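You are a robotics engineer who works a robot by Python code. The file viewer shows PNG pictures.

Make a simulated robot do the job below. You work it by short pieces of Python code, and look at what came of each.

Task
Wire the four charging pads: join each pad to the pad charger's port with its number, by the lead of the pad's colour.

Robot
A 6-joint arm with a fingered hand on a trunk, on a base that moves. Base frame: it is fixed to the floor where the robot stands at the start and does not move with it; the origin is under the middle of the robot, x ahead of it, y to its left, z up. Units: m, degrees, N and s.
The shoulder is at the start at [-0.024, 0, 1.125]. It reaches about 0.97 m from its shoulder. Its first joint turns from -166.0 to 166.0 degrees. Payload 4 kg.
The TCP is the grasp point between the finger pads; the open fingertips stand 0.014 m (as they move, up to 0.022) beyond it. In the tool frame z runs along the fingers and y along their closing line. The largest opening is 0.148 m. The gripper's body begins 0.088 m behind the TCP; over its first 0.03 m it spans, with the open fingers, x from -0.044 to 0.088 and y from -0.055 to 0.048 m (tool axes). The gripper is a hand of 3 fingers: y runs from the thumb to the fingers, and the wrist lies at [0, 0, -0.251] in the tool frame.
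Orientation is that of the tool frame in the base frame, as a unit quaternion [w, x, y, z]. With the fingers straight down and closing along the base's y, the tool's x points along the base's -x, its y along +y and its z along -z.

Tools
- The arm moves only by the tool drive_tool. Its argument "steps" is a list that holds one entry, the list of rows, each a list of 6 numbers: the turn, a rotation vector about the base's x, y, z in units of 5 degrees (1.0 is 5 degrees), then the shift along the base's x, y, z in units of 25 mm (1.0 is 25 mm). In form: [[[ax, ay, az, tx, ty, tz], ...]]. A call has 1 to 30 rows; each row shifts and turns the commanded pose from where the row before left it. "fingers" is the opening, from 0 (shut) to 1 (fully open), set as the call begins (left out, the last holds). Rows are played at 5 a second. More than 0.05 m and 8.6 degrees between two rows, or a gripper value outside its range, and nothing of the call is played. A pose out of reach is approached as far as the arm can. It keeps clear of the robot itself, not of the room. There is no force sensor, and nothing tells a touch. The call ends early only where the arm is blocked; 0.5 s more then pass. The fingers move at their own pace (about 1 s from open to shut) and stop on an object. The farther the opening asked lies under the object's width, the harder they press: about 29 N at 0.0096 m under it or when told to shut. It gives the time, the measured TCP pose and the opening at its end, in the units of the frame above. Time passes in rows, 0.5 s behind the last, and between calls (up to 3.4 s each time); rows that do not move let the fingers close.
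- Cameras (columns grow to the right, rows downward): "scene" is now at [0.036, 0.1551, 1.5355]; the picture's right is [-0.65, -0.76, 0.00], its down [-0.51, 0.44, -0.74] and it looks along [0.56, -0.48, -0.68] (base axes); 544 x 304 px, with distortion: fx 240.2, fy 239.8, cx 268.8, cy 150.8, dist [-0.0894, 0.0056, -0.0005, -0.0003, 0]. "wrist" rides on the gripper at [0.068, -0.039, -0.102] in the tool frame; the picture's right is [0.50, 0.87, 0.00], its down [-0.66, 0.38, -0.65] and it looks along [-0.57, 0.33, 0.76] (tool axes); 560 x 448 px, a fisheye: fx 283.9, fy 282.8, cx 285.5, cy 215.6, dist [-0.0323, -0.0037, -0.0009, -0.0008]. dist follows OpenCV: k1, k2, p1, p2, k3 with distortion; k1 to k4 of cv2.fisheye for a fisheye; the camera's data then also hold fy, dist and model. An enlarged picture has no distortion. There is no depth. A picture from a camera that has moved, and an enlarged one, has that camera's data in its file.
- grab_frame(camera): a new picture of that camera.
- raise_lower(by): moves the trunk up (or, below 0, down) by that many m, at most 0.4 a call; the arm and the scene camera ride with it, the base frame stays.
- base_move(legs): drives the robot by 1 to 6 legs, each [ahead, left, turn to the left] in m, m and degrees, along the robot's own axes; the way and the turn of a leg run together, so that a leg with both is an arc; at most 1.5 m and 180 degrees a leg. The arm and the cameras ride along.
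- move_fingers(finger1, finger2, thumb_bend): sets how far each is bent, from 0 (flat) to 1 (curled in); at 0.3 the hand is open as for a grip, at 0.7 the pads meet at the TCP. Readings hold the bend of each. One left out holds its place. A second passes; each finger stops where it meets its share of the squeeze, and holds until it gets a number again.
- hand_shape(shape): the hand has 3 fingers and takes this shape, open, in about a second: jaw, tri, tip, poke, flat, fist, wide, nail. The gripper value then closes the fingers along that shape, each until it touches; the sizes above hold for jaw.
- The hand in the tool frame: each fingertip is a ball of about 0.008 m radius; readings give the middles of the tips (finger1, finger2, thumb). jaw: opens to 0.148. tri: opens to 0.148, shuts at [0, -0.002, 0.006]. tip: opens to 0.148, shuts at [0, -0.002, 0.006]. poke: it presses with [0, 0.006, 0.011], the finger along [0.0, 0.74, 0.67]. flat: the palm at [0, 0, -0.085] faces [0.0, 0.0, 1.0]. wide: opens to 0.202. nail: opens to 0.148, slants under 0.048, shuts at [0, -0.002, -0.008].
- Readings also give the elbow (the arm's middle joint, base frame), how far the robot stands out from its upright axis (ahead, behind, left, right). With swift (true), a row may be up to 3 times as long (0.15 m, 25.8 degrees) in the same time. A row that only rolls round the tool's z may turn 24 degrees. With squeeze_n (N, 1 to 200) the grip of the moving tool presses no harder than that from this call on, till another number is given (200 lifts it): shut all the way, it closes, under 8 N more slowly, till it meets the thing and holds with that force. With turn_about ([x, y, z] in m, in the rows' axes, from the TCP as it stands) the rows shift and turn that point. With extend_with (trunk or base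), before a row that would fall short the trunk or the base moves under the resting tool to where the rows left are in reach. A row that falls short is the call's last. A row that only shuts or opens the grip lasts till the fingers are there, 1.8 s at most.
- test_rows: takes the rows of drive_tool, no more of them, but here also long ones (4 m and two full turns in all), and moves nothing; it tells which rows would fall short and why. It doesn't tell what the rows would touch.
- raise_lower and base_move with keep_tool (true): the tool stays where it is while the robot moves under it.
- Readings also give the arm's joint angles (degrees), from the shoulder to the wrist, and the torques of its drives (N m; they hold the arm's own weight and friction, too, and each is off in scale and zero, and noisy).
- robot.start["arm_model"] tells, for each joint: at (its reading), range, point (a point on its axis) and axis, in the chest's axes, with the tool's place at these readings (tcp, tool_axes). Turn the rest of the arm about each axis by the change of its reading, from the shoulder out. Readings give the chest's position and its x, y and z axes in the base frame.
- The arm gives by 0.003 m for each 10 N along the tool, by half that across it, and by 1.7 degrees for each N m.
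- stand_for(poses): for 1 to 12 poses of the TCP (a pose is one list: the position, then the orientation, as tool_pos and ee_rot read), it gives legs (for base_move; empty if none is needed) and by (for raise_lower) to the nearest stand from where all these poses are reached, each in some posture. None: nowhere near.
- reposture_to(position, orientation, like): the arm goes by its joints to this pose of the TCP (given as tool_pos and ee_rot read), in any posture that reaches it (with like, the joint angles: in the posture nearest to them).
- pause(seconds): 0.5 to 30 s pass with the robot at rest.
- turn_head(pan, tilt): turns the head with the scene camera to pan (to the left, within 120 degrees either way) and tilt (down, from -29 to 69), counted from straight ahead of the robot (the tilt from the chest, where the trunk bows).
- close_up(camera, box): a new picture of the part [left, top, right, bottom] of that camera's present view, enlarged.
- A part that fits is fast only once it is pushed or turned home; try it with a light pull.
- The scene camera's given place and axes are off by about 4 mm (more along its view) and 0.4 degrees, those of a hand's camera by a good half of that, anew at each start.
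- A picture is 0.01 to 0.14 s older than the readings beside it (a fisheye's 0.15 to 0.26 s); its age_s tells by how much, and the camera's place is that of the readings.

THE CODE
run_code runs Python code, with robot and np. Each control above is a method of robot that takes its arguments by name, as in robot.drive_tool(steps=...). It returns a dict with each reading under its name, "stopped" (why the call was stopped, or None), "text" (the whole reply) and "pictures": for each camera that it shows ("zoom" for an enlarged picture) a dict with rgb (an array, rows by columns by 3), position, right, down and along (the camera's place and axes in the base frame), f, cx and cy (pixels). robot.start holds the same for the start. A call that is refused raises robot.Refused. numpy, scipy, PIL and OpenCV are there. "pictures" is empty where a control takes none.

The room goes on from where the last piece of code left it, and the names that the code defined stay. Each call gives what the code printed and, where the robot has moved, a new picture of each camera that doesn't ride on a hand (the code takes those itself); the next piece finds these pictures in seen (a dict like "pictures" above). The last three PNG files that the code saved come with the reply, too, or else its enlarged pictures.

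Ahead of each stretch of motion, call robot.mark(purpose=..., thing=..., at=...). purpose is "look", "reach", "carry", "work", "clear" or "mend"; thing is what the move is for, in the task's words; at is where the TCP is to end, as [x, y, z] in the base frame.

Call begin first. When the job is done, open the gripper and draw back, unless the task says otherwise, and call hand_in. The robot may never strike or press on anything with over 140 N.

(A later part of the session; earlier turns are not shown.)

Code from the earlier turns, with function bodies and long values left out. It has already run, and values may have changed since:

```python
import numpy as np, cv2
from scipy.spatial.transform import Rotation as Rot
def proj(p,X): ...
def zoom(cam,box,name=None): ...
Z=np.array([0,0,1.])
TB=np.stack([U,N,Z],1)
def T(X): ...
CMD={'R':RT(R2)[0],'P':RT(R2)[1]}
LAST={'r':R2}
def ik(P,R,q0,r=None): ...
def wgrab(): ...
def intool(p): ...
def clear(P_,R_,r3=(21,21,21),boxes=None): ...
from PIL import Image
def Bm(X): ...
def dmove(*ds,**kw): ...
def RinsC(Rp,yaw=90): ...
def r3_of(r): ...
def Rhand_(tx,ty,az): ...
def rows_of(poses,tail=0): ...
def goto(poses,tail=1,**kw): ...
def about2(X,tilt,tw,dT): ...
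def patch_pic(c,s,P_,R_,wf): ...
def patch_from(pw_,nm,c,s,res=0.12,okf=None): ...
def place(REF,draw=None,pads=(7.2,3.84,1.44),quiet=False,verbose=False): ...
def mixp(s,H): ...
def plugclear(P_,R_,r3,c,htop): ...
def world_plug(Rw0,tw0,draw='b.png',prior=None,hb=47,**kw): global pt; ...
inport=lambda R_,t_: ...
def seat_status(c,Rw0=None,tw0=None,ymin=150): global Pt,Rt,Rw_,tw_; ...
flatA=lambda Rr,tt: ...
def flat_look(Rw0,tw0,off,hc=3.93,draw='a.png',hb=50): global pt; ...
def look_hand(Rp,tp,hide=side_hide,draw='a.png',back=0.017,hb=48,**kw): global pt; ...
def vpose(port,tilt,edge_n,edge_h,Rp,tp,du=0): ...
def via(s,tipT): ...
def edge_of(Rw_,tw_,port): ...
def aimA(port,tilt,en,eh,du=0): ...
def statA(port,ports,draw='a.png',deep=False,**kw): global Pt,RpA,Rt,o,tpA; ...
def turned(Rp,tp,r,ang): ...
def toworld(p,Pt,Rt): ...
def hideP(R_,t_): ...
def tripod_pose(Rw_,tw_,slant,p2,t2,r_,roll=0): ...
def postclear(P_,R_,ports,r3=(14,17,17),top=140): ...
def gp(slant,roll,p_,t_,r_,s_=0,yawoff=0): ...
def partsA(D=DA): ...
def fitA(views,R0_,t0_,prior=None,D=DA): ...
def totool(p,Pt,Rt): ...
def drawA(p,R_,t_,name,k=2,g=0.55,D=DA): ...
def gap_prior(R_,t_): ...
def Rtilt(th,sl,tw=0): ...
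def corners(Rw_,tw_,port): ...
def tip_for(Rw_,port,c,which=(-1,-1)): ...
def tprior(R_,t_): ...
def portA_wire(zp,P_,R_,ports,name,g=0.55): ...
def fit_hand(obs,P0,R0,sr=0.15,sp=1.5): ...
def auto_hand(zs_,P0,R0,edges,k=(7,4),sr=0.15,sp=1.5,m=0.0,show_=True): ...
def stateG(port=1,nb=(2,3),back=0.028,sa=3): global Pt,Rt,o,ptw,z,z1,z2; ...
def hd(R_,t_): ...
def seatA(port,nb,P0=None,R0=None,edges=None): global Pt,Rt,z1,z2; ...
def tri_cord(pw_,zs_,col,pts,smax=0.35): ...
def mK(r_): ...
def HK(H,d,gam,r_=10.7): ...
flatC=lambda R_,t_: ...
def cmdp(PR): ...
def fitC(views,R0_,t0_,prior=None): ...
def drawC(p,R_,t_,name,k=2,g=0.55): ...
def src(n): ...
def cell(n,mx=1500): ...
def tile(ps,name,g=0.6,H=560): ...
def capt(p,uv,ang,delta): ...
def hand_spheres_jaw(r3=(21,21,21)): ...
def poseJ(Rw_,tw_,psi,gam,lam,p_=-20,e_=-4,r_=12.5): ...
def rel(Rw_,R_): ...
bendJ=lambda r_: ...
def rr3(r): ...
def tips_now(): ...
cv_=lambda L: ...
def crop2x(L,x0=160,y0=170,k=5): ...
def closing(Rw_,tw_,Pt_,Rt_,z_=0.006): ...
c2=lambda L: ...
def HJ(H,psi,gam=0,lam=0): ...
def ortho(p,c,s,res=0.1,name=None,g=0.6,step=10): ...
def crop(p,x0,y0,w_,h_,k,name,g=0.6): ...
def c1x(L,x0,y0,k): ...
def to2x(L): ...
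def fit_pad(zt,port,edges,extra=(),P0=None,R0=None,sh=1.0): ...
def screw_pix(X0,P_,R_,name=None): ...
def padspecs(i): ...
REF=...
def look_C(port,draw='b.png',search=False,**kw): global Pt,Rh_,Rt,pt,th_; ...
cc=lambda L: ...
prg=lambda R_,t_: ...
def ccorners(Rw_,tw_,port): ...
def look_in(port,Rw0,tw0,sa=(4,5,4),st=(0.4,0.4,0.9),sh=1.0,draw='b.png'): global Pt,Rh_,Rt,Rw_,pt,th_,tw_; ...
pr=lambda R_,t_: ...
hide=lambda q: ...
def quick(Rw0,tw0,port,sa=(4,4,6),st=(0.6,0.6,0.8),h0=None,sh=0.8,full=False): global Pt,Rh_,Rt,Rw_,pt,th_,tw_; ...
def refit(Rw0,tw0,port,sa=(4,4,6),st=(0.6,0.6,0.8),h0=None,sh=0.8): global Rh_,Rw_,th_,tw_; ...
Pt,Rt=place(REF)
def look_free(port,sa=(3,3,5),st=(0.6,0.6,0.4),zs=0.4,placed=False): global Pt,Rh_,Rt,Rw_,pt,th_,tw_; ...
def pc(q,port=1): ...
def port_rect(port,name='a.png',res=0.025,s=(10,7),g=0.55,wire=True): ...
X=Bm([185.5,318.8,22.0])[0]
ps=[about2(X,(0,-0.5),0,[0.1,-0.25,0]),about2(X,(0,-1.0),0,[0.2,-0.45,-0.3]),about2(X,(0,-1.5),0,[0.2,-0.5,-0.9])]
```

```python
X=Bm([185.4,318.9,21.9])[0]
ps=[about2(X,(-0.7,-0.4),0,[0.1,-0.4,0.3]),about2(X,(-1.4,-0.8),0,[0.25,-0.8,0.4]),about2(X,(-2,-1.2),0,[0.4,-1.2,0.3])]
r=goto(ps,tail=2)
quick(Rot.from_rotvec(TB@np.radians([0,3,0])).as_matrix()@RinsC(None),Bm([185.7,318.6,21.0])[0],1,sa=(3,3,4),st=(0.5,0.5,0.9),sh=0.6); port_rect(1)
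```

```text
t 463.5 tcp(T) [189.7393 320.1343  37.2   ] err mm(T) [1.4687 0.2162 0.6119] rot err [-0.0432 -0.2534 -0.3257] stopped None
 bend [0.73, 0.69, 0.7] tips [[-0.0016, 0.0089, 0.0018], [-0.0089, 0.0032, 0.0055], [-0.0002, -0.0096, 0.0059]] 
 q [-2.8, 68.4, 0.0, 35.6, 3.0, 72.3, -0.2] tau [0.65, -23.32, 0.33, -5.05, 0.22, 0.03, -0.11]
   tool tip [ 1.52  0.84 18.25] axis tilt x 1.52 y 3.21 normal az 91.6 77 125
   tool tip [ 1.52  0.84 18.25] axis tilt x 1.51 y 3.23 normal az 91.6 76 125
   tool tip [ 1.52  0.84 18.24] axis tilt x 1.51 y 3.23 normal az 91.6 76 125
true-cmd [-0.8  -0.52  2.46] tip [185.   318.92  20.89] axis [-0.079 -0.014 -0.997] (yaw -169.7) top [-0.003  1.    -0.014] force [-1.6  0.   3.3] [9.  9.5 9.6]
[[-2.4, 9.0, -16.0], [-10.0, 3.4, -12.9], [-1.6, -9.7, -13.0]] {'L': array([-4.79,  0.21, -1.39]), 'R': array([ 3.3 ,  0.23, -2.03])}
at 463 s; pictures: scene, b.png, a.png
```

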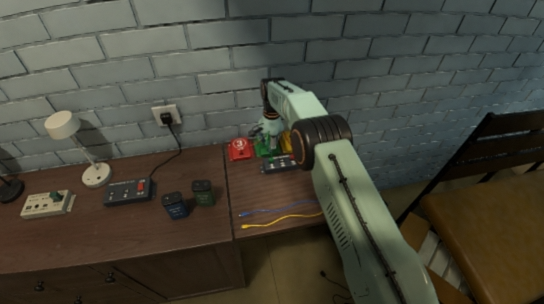

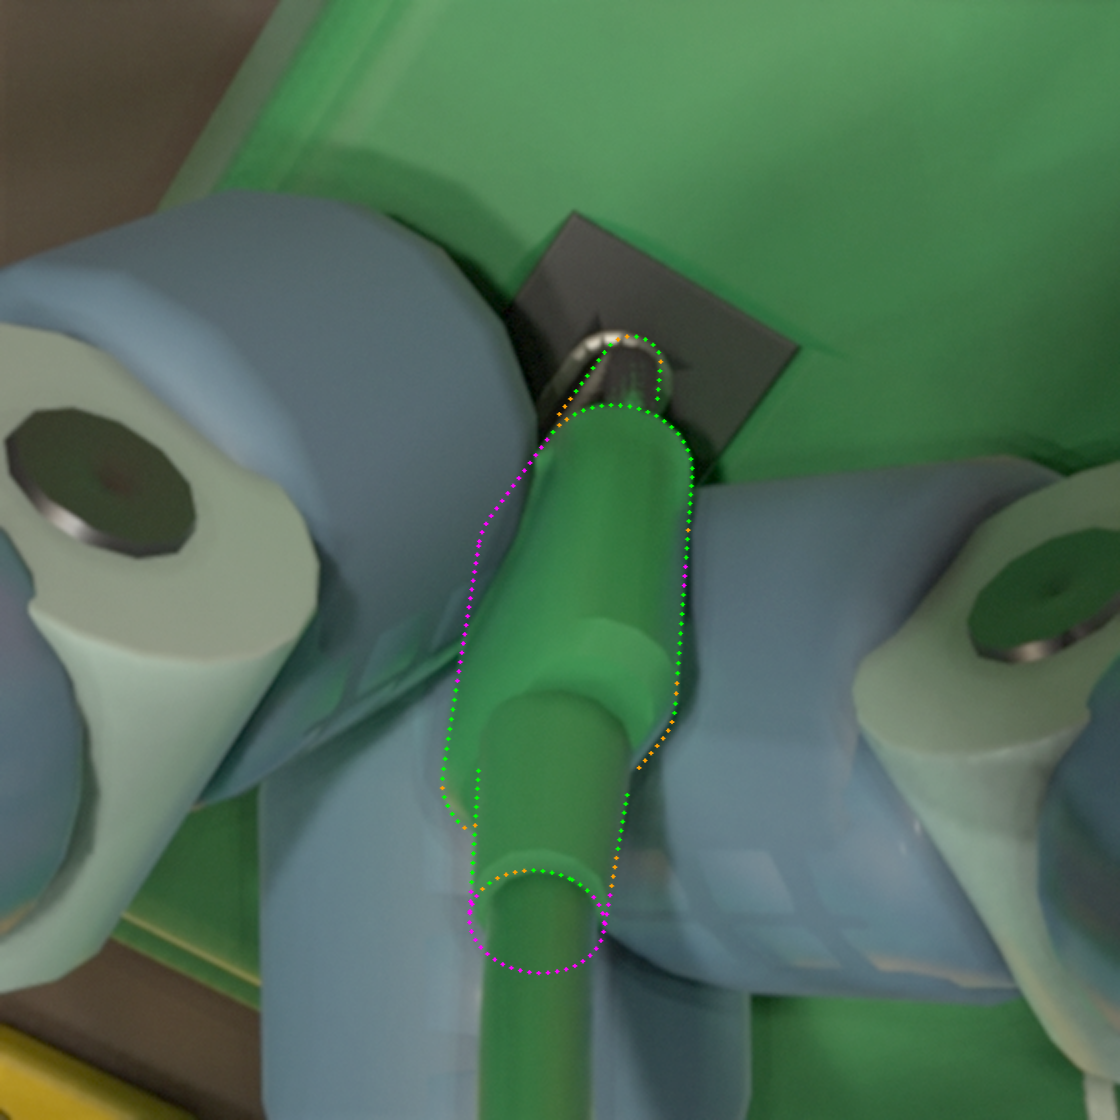

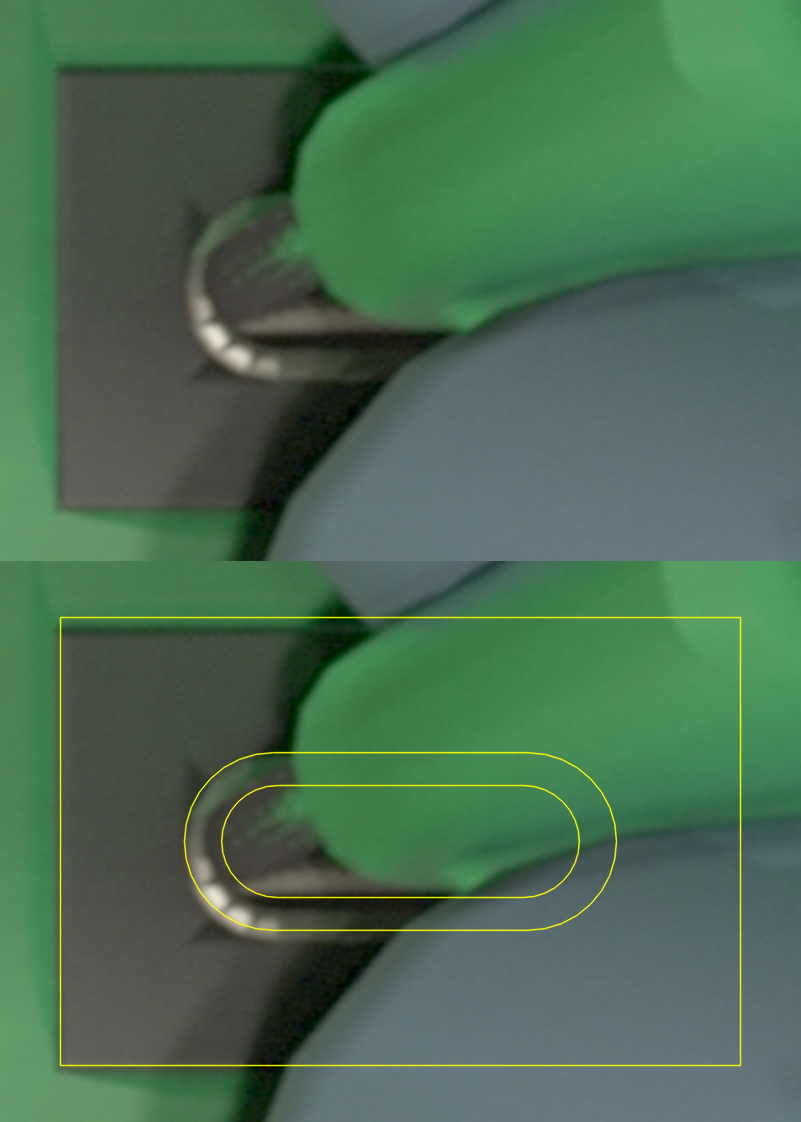

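```python
X=Bm([185.0,318.8,21.9])[0]
ps=[about2(X,(0,-0.8),0,[0.05,0,0.3]),about2(X,(0,-1.6),0,[0.1,0,0.6]),about2(X,(0,-2.4),0,[0.15,-0.1,0.9]),about2(X,(0,-3),0,[0.2,-0.1,1.1])]
r=goto(ps,tail=2)
quick(Rot.from_rotvec(TB@np.radians([0,1,0])).as_matrix()@RinsC(None),Bm([185.7,318.6,21.2])[0],1,sa=(3,3,4),st=(0.5,0.5,0.9),sh=1.0); port_rect(1)
```

```text
t 464.7 tcp(T) [188.9822 320.2165  38.    ] err mm(T) [1.4122 0.3985 0.2059] rot err [ 0.0745  0.1326 -0.3963] stopped None
 bend [0.73, 0.69, 0.7] tips [[-0.0016, 0.0089, 0.0018], [-0.0089, 0.0032, 0.0055], [-0.0002, -0.0096, 0.0059]] 
 q [-3.8, 68.3, 0.0, 35.8, 0.1, 72.2, 2.0] tau [0.95, -24.58, 0.53, -5.83, 0.03, -0.05, -0.06]
   tool tip [ 1.86  1.04 17.66] axis tilt x 1.27 y 4.50 normal az 91.1 93 132
   tool tip [ 1.87  1.04 17.63] axis tilt x 1.25 y 4.53 normal az 91.0 91 130
   tool tip [ 1.87  1.04 17.63] axis tilt x 1.25 y 4.53 normal az 91.0 91 130
true-cmd [-0.6  -0.64  0.94] tip [184.99 318.95  21.05] axis [-0.03   0.009 -1.   ] (yaw 162.4) top [-0.011  1.     0.01 ] force [-0.9 -0.5  1.5] [9.  9.5 9.6]
[[-2.9, 9.1, -15.3], [-10.4, 3.3, -12.2], [-2.0, -9.7, -12.6]] {'L': array([-4.82,  0.21, -1.43]), 'R': array([ 3.29,  0.3 , -1.67])}
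at 471 s; pictures: scene, b.png, a.png
```

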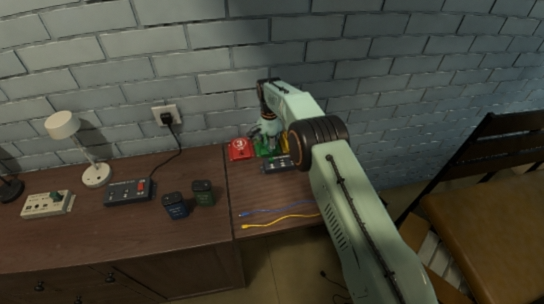

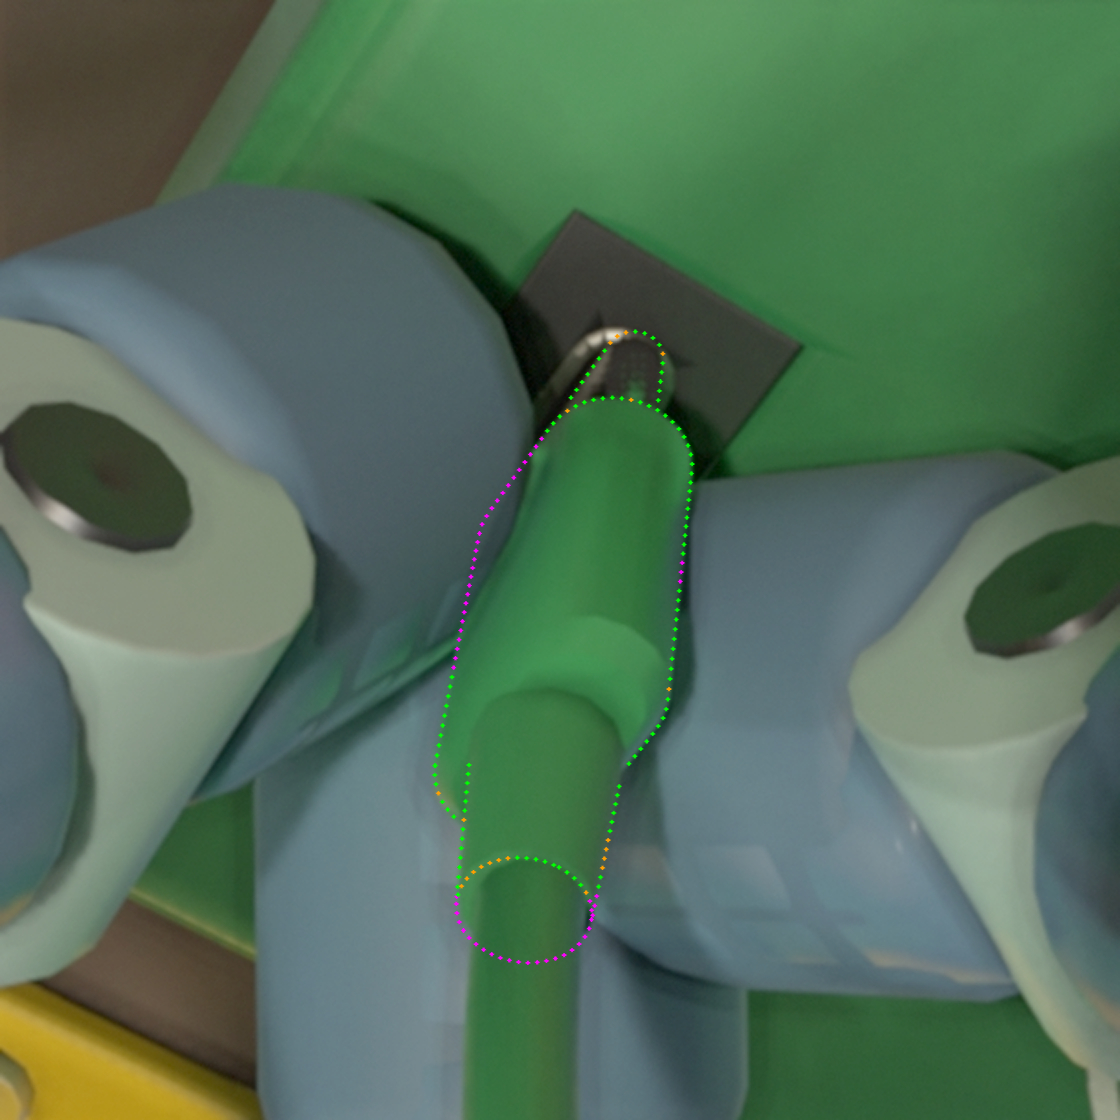

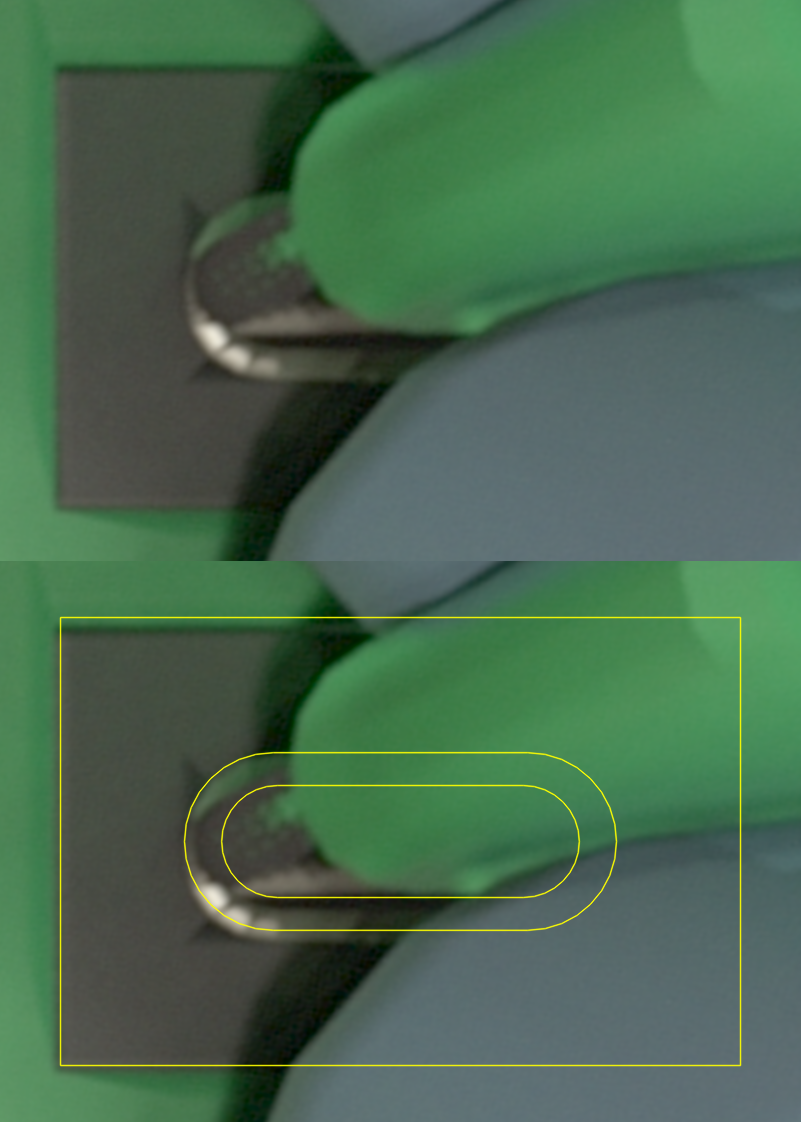

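```python
r=dmove([0.5,0,0],[0.5,0,0],[0.5,0,0],tail=2)
quick(Rot.from_rotvec(TB@np.radians([0,2,0])).as_matrix()@RinsC(None),Bm([185.7,318.6,21.0])[0],1,sa=(3,3,4),st=(0.5,0.5,0.9),sh=1.0); port_rect(1)
```

```text
t 475.6 tcp(T) [188.1295 320.2695  38.1   ] err mm(T) [-0.9405  0.4514  0.3059] rot err [ 0.005   0.042  -0.3234] stopped None
 bend [0.73, 0.7, 0.7] tips [[-0.0016, 0.0089, 0.0018], [-0.0089, 0.0032, 0.0055], [-0.0002, -0.0096, 0.0059]] 
 q [-3.8, 68.2, 0.0, 36.0, 0.1, 72.0, 1.9] tau [1.6, -24.54, 0.19, -5.68, -0.15, -0.04, -0.1]
   tool tip [ 2.27  1.31 17.98] axis tilt x 3.48 y 5.21 normal az 90.9 99 148
   tool tip [ 2.35  1.25 17.78] axis tilt x 3.35 y 5.26 normal az 90.8 89 129
   tool tip [ 2.35  1.25 17.77] axis tilt x 3.35 y 5.26 normal az 90.8 89 129
true-cmd [-1.59 -0.72  0.96] tip [185.11 319.09  20.74] axis [-0.067  0.02  -0.998] (yaw 163.4) top [-0.015  1.     0.021] force [-0.7 -1.3  1.8] [9.  9.5 9.6]
[[-2.8, 9.1, -15.6], [-10.4, 3.2, -12.9], [-1.8, -9.7, -13.1]] {'L': array([-4.69,  0.32, -1.59]), 'R': array([ 3.41,  0.46, -2.13])}
at 476 s; pictures: scene, b.png, a.png
```

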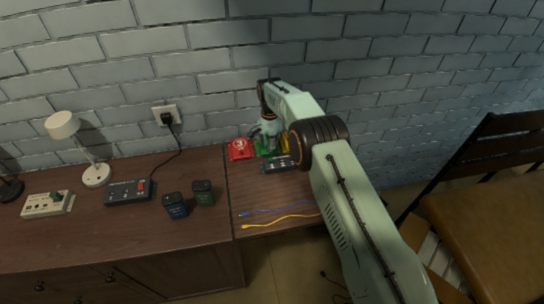

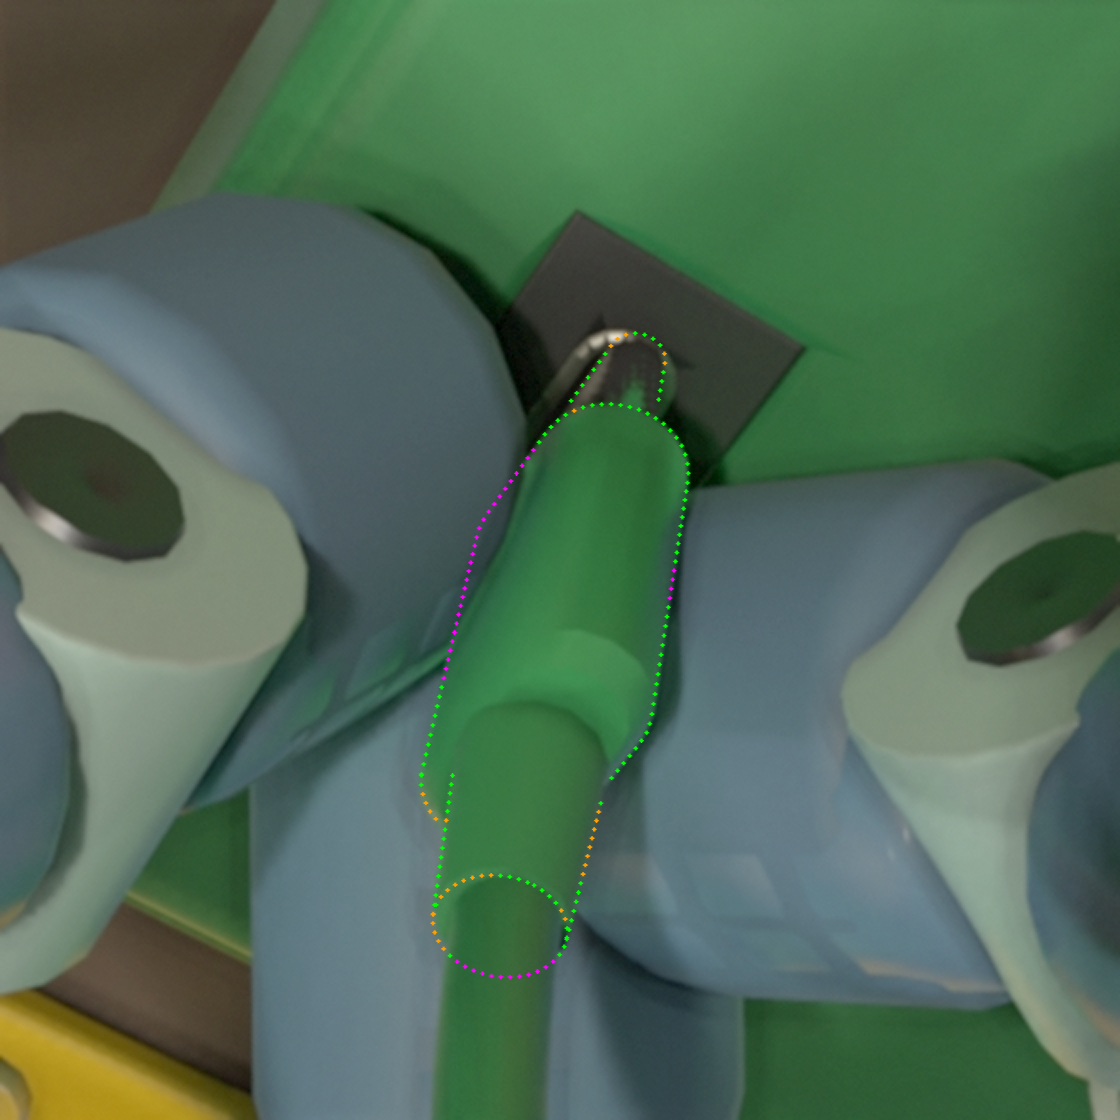

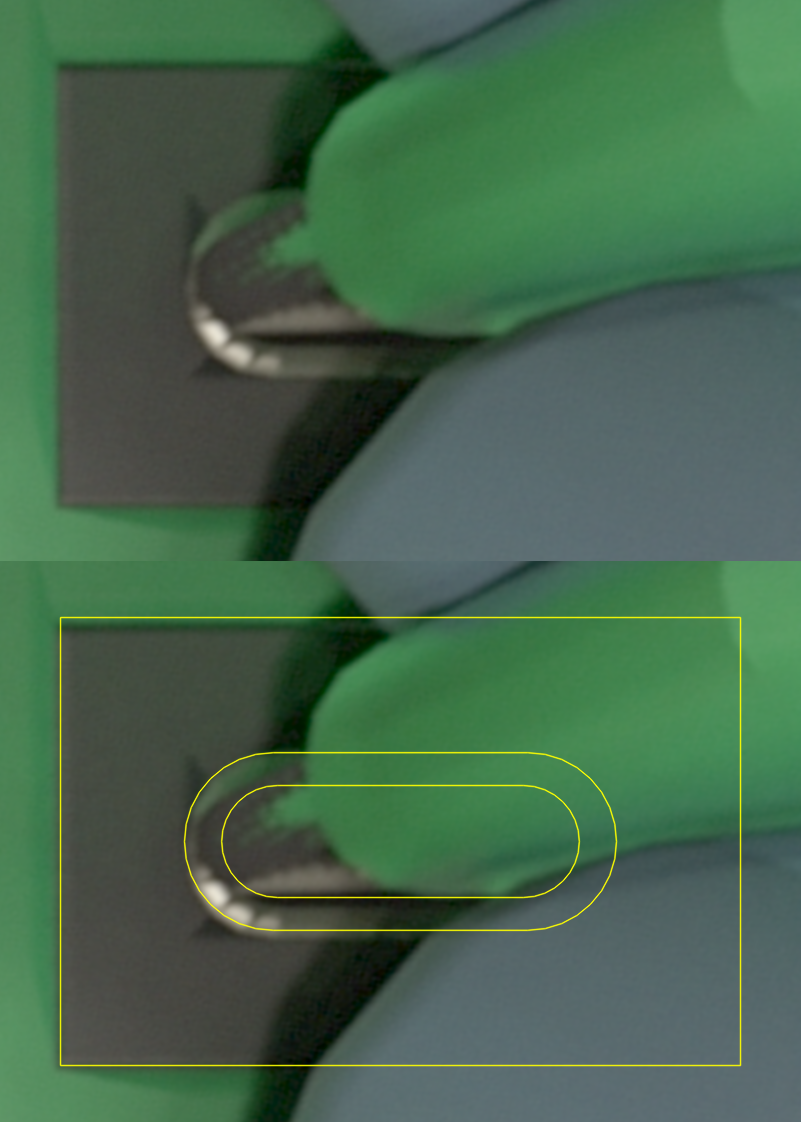

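```python
X=Bm([184.8,318.9,21.4])[0]
ps=[about2(X,(0,-1.6),0,[0.15,0.1,0.1]),about2(X,(0,-3.2),0,[0.3,0.2,0]),about2(X,(0,-4.5),0,[0.4,0.3,-0.6]),about2(X,(0,-4.5),0,[0.45,0.5,-1.9]),about2(X,(0,-4.5),0,[0.5,0.7,-3.2]),about2(X,(0,-4.5),0,[0.5,0.9,-4.4])]
r=goto(ps,tail=2)
quick(RinsC(None),Bm([185.7,318.8,20.2])[0],1,sa=(3,3,4),st=(0.5,0.5,1.0),sh=1.5); port_rect(1)
```

```text
t 477.4 tcp(T) [188.395 320.769  38.   ] err mm(T) [0.1947 0.0509 4.4491] rot err [-0.1966 -0.0971 -0.2596] stopped None
 bend [0.73, 0.69, 0.7] tips [[-0.0016, 0.0089, 0.0018], [-0.0089, 0.0032, 0.0055], [0.0001, -0.0092, 0.0074]] 
 q [-5.4, 69.9, 0.0, 32.7, -4.8, 74.5, 5.1] tau [0.6, -20.19, 0.61, -4.63, 0.24, -0.91, -0.09]
   tool tip [ 3.24  0.48 17.44] axis tilt x 8.59 y 4.21 normal az 89.8 87 137
   tool tip [ 3.47  0.23 16.61] axis tilt x 7.45 y 4.43 normal az 89.4 79 113
   tool tip [ 3.31  0.32 16.92] axis tilt x 7.38 y 4.42 normal az 89.5 78 113
true-cmd [-0.4  -0.62  4.32] tip [185.9  319.24  20.25] axis [-0.075 -0.002 -0.997] (yaw -178.8) top [-0.036  0.999  0.001] force [1.6 1.  8.7] [9.  9.5 9.2]
[[-2.6, 9.6, -15.5], [-10.3, 3.6, -13.4], [-1.5, -8.9, -11.1]] {'L': array([-3.89,  0.39, -2.05]), 'R': array([ 4.19,  0.68, -2.66])}
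at 477 s; pictures: scene, b.png, a.png
```

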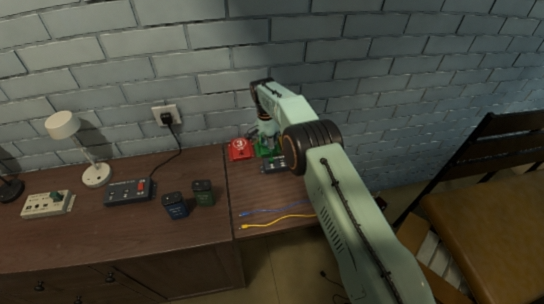

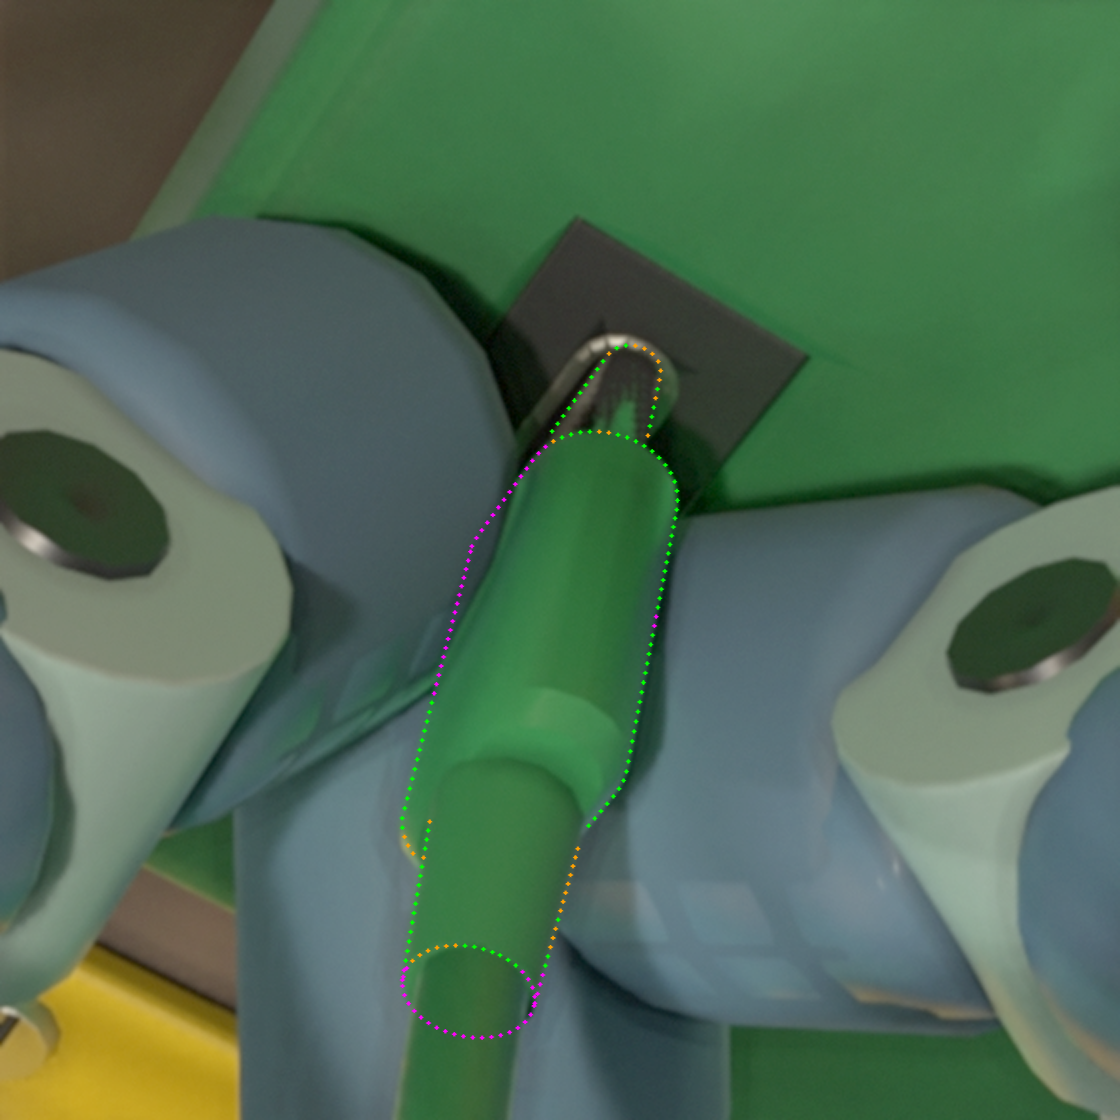

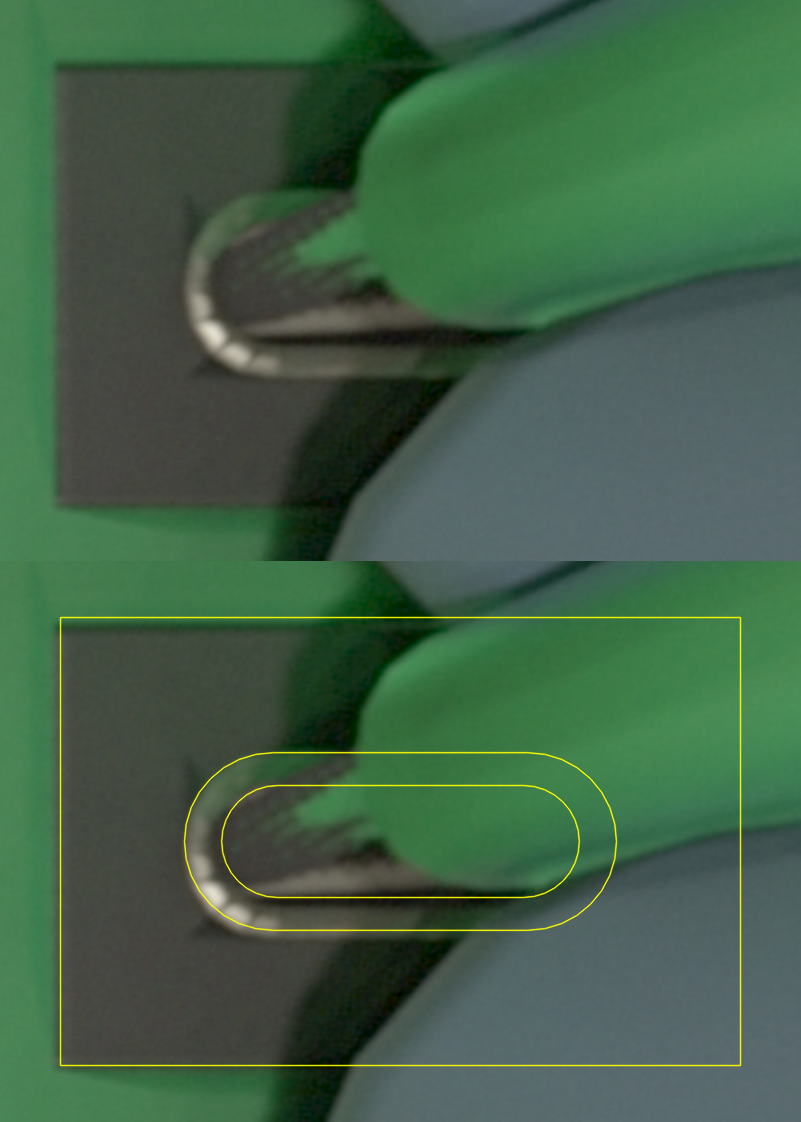

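```python
X=Bm([185.1,318.8,21.5])[0]
ps=[about2(X,(0,0),-0.7,[-0.5,0.1,-0.6]),about2(X,(0,0),-1.4,[-0.9,0.3,-1.7]),about2(X,(0,0),-2.0,[-1.2,0.5,-2.8]),about2(X,(0,0),-2.0,[-1.4,0.6,-3.6])]
r=goto(ps,tail=2)
quick(RinsC(None),Bm([185.7,318.8,20.0])[0],1,sa=(3,3,4),st=(0.5,0.5,1.0),sh=1.5); port_rect(1)
```

```text
t 479.1 tcp(T) [189.6912 322.0018  36.    ] err mm(T) [2.8471 0.7787 6.0491] rot err [ 0.3363 -0.5062 -0.2683] stopped None
 bend [0.73, 0.7, 0.68] tips [[-0.0016, 0.0074, 0.0015], [-0.009, 0.001, 0.0051], [0.0006, -0.0111, 0.0058]] 
 q [-5.5, 70.1, 0.0, 32.5, -5.1, 74.1, 7.4] tau [-0.96, -17.18, 0.59, -2.75, 1.11, -1.27, -0.04]
   tool tip [ 3.47 -1.66 15.48] axis tilt x 6.30 y -0.08 normal az 88.0 79 112
   tool tip [ 3.5  -1.68 15.42] axis tilt x 6.28 y -0.06 normal az 88.0 78 112
   tool tip [ 3.48 -1.67 15.46] axis tilt x 6.29 y -0.07 normal az 88.0 78 112
true-cmd [1.01 0.35 6.83] tip [185.64 318.93  21.2 ] axis [-0.028 -0.065 -0.997] (yaw -113.5) top [-0.026  0.998 -0.064] force [ 1.4  3.7 14.7] [ 7.6  9.1 11.1]
[[-3.8, 8.9, -14.5], [-11.3, 2.3, -11.7], [-1.5, -9.5, -9.9]] {'L': array([-4.16,  0.13, -1.28]), 'R': array([ 3.95,  0.33, -1.52])}
at 479 s; pictures: scene, b.png, a.png
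```

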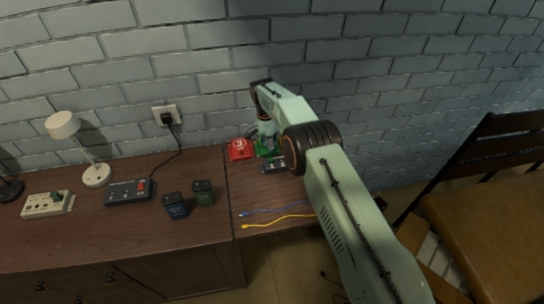

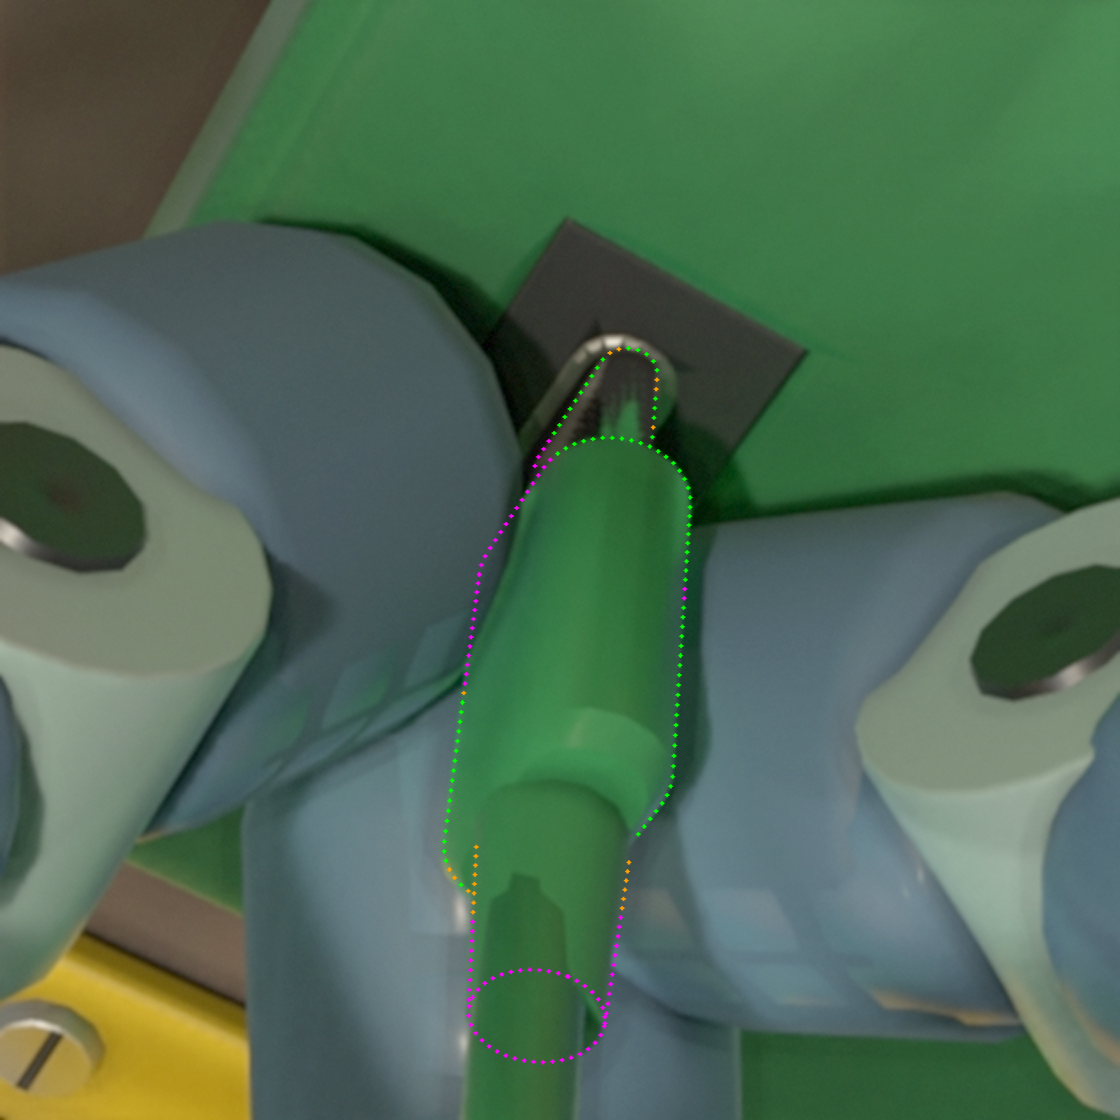

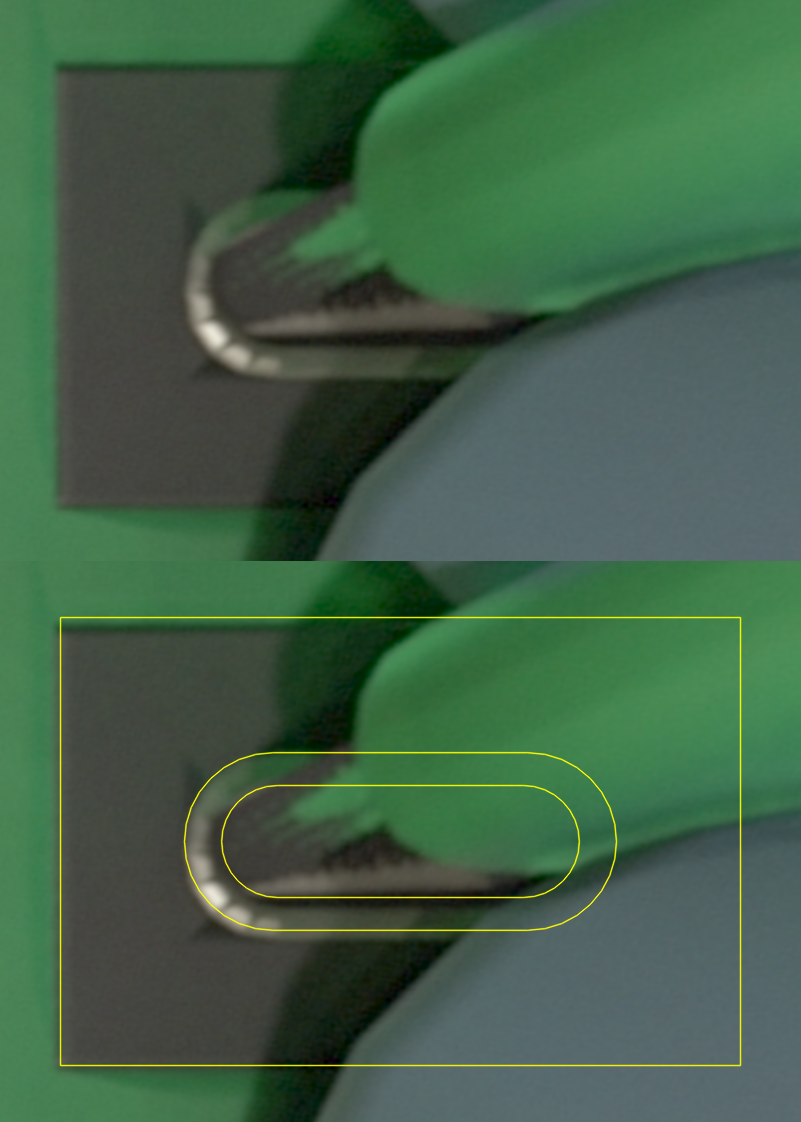

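```python
X=Bm([181.0,318.8,21.7])[0]
ps=[about2(X,(0.3,-1.8),-0.3,[0.15,-0.1,1.0]),about2(X,(0.6,-3.8),-0.6,[0.35,-0.25,2.0]),about2(X,(0.9,-5.8),-0.9,[0.55,-0.4,3.0]),about2(X,(1.0,-7.0),-1.0,[0.7,-0.5,3.8])]
print(ik(*ps[-1],r['joint angles']),clear(Pt+(ps[-1][0]-CMD['P'])-Z*0.003,ps[-1][1],r3_of(r)))
r=goto(ps,tail=2)
quick(Rot.from_rotvec(TB@np.radians([0,-5,0])).as_matrix()@RinsC(None),Bm([185.7,318.8,20.8])[0],1,sa=(3,3,4),st=(0.5,0.5,1.0),sh=1.5); port_rect(1)
```

```text
(array([ -8.1,  70.4,   0. ,  33. , -12. ,  74.4,  13. ]), 0.0) {'pad1': (-0.2, 0), 'table': 22.4}
t 480.9 tcp(T) [186.6895 320.875   38.4   ] err mm(T) [0.9942 0.509  3.8808] rot err [ 0.1427 -0.0825 -0.0572] stopped None
 bend [0.73, 0.69, 0.7] tips [[-0.0028, 0.0087, 0.0024], [-0.0088, 0.003, 0.0055], [-0.0005, -0.0097, 0.0059]] 
 q [-8.0, 70.2, 0.0, 32.7, -12.0, 74.8, 13.1] tau [0.09, -22.49, 0.2, -5.31, 0.38, -0.64, -0.04]
   tool tip [ 1.19  1.82 18.24] axis tilt x -4.65 y 7.16 normal az 96.5 58 133
   tool tip [ 1.05  1.82 18.66] axis tilt x -4.30 y 6.81 normal az 98.5 57 135
   tool tip [ 1.25  1.85 18.13] axis tilt x -4.57 y 7.30 normal az 95.3 54 132
true-cmd [-1.92 -1.98  5.36] tip [186.18 319.09  21.68] axis [ 0.274  0.062 -0.96 ] (yaw 12.7) top [0.113 0.989 0.096] force [0.5 1.1 5.3] [9.1 9.3 9.7]
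[[-4.2, 9.3, -14.5], [-10.6, 4.0, -11.6], [-3.9, -9.5, -13.5]] {'L': array([-3.44,  0.94, -1.99]), 'R': array([ 4.31, -0.16,  0.15])}
at 484 s; pictures: scene, b.png, a.png
```

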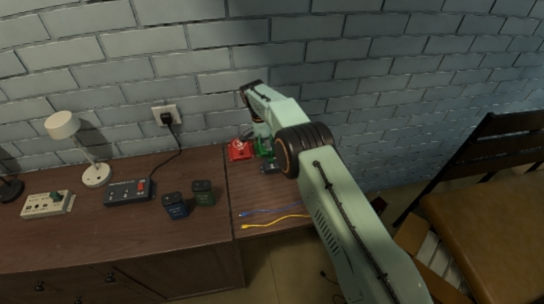

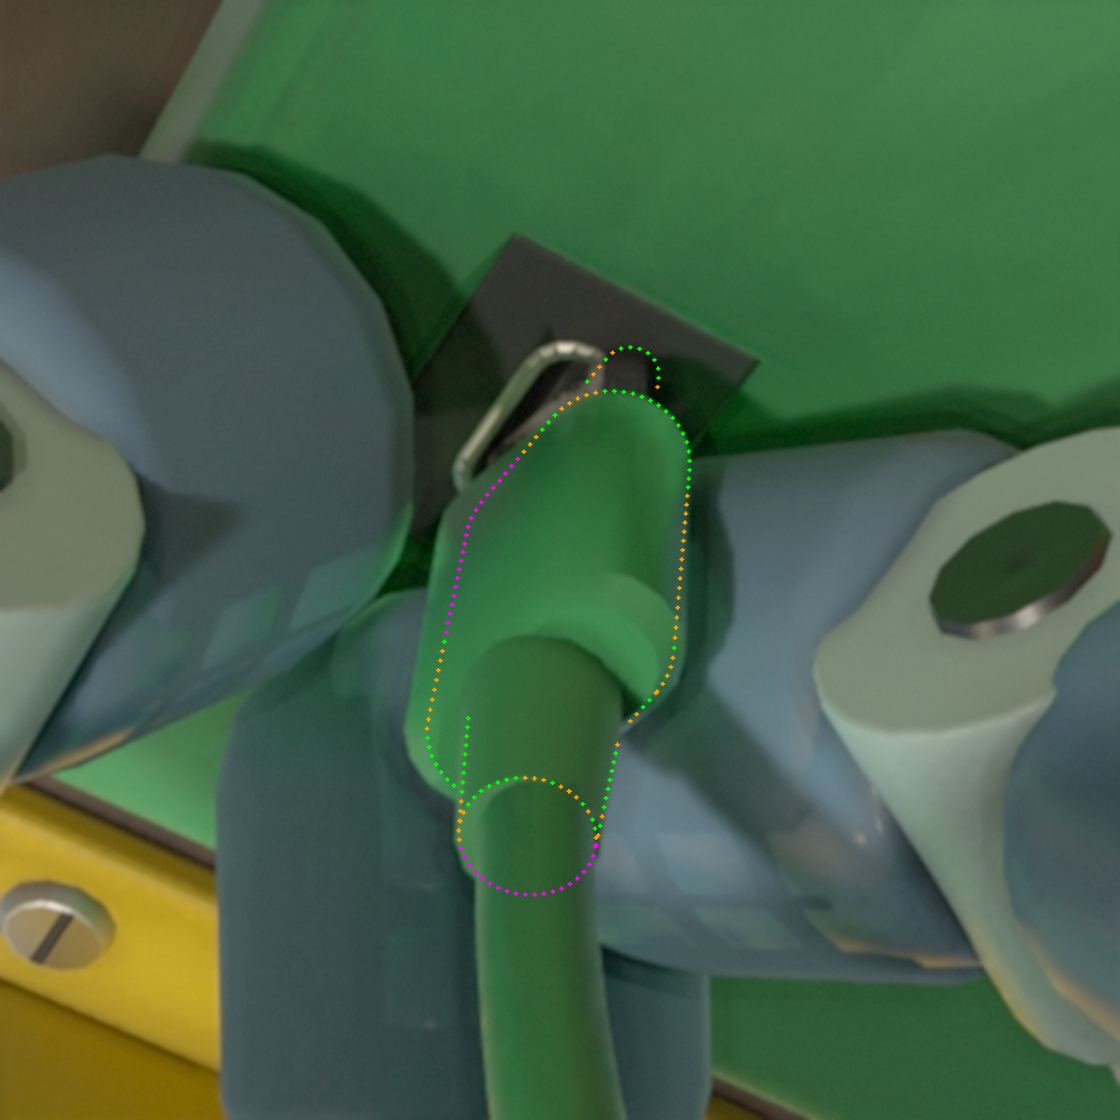

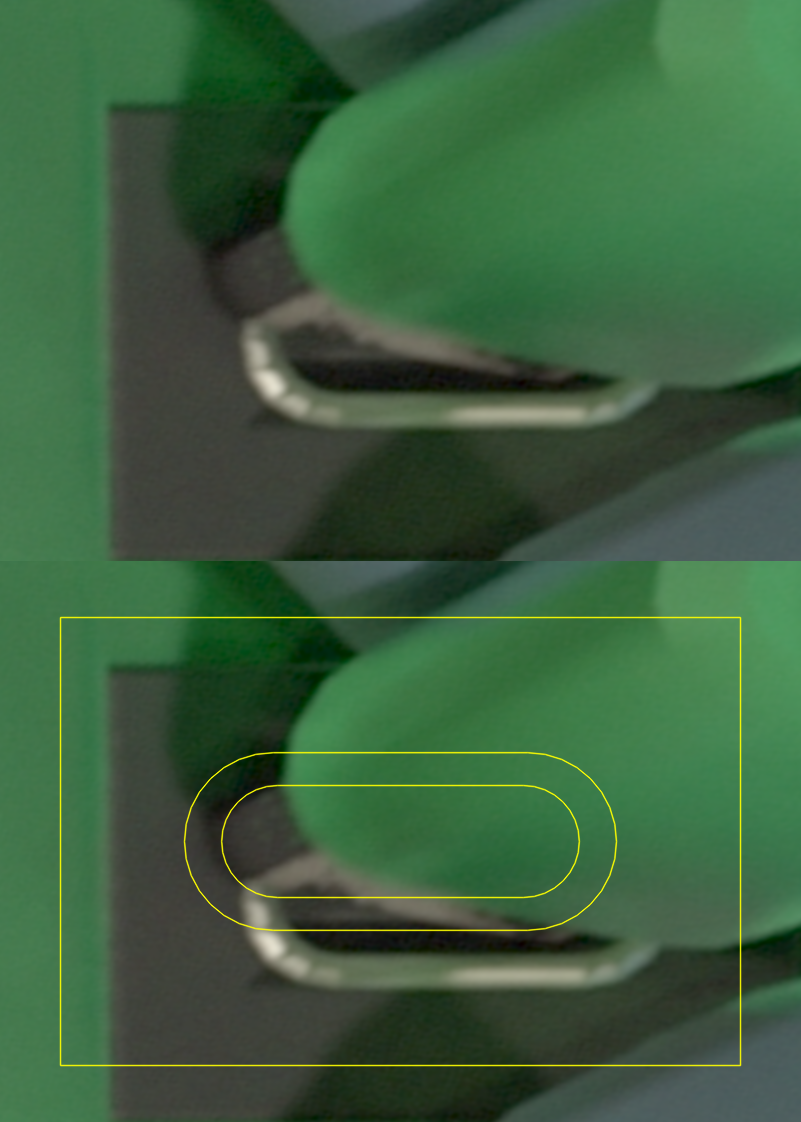

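```python
r=LAST['r']; Pt,Rt=place(REF,'c.png',verbose=False)
w=wgrab(); Image.fromarray(w['rgb']).resize((1120,896),Image.LANCZOS).save('a.png')
q=proj(intool(w),np.array([0.001,0.001,0.006]))[0]; pt=intool(zoom('wrist',[q[0]-46,q[1]-46,q[0]+46,q[1]+46]))
refit(Rot.from_rotvec(TB@np.radians([3,-16,0])).as_matrix()@Rot.from_rotvec(np.radians(-18)*Z).as_matrix()@RinsC(None),Bm([185.5,319.8,23.0])[0],1,sa=(4,4,7),st=(1,1,1.0),sh=1.0)
print([ (T(Pt+Rt@np.array(x))*1000).round(1) for x in r['fingertips']])
```

```text
place: true-read [-2.04 -0.56 -1.5 ] true-cmd [-1.05 -0.05  2.38] rot [-0.03 -0.01 -0.06] sd [0.13 0.1  0.19]
    [('screw', 0.69, [0.0, 0.04]), ('flange', 0.87, [-0.28, -0.36]), ('screwB', 0.64, [-0.02, 0.01]), ('s3', 0.84, [0.07, 0.02]), ('cs', 0.83, [0.03, 0.01])]
   tool tip [ 3.56 -0.41 13.48] axis tilt x -6.26 y 6.56 normal az 107.2 102 156
   tool tip [ 3.56 -0.41 13.49] axis tilt x -6.22 y 6.54 normal az 107.2 102 156
   tool tip [ 3.54 -0.39 13.52] axis tilt x -6.25 y 6.56 normal az 107.2 101 155
true-cmd [-1.05 -0.05  2.38] tip [183.77 319.21  23.03] axis [ 0.302  0.055 -0.952] (yaw 10.3) top [0.289 0.946 0.147] force [0.5 1.1 5.3] [9.1 9.3 9.7]
[[-4.0, 12.0, -9.2], [-11.3, 8.0, -6.1], [-7.2, -6.5, -8.1]] {'L': array([-5.67,  1.81, -0.67]), 'R': array([ 1.7 , -0.78,  1.52])}
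[array([188.1, 328.8,  34.6]), array([194.4, 322.8,  33.1]), array([186. , 310.3,  31.7])]
at 484 s; pictures: c.png, a.png, b.png
```

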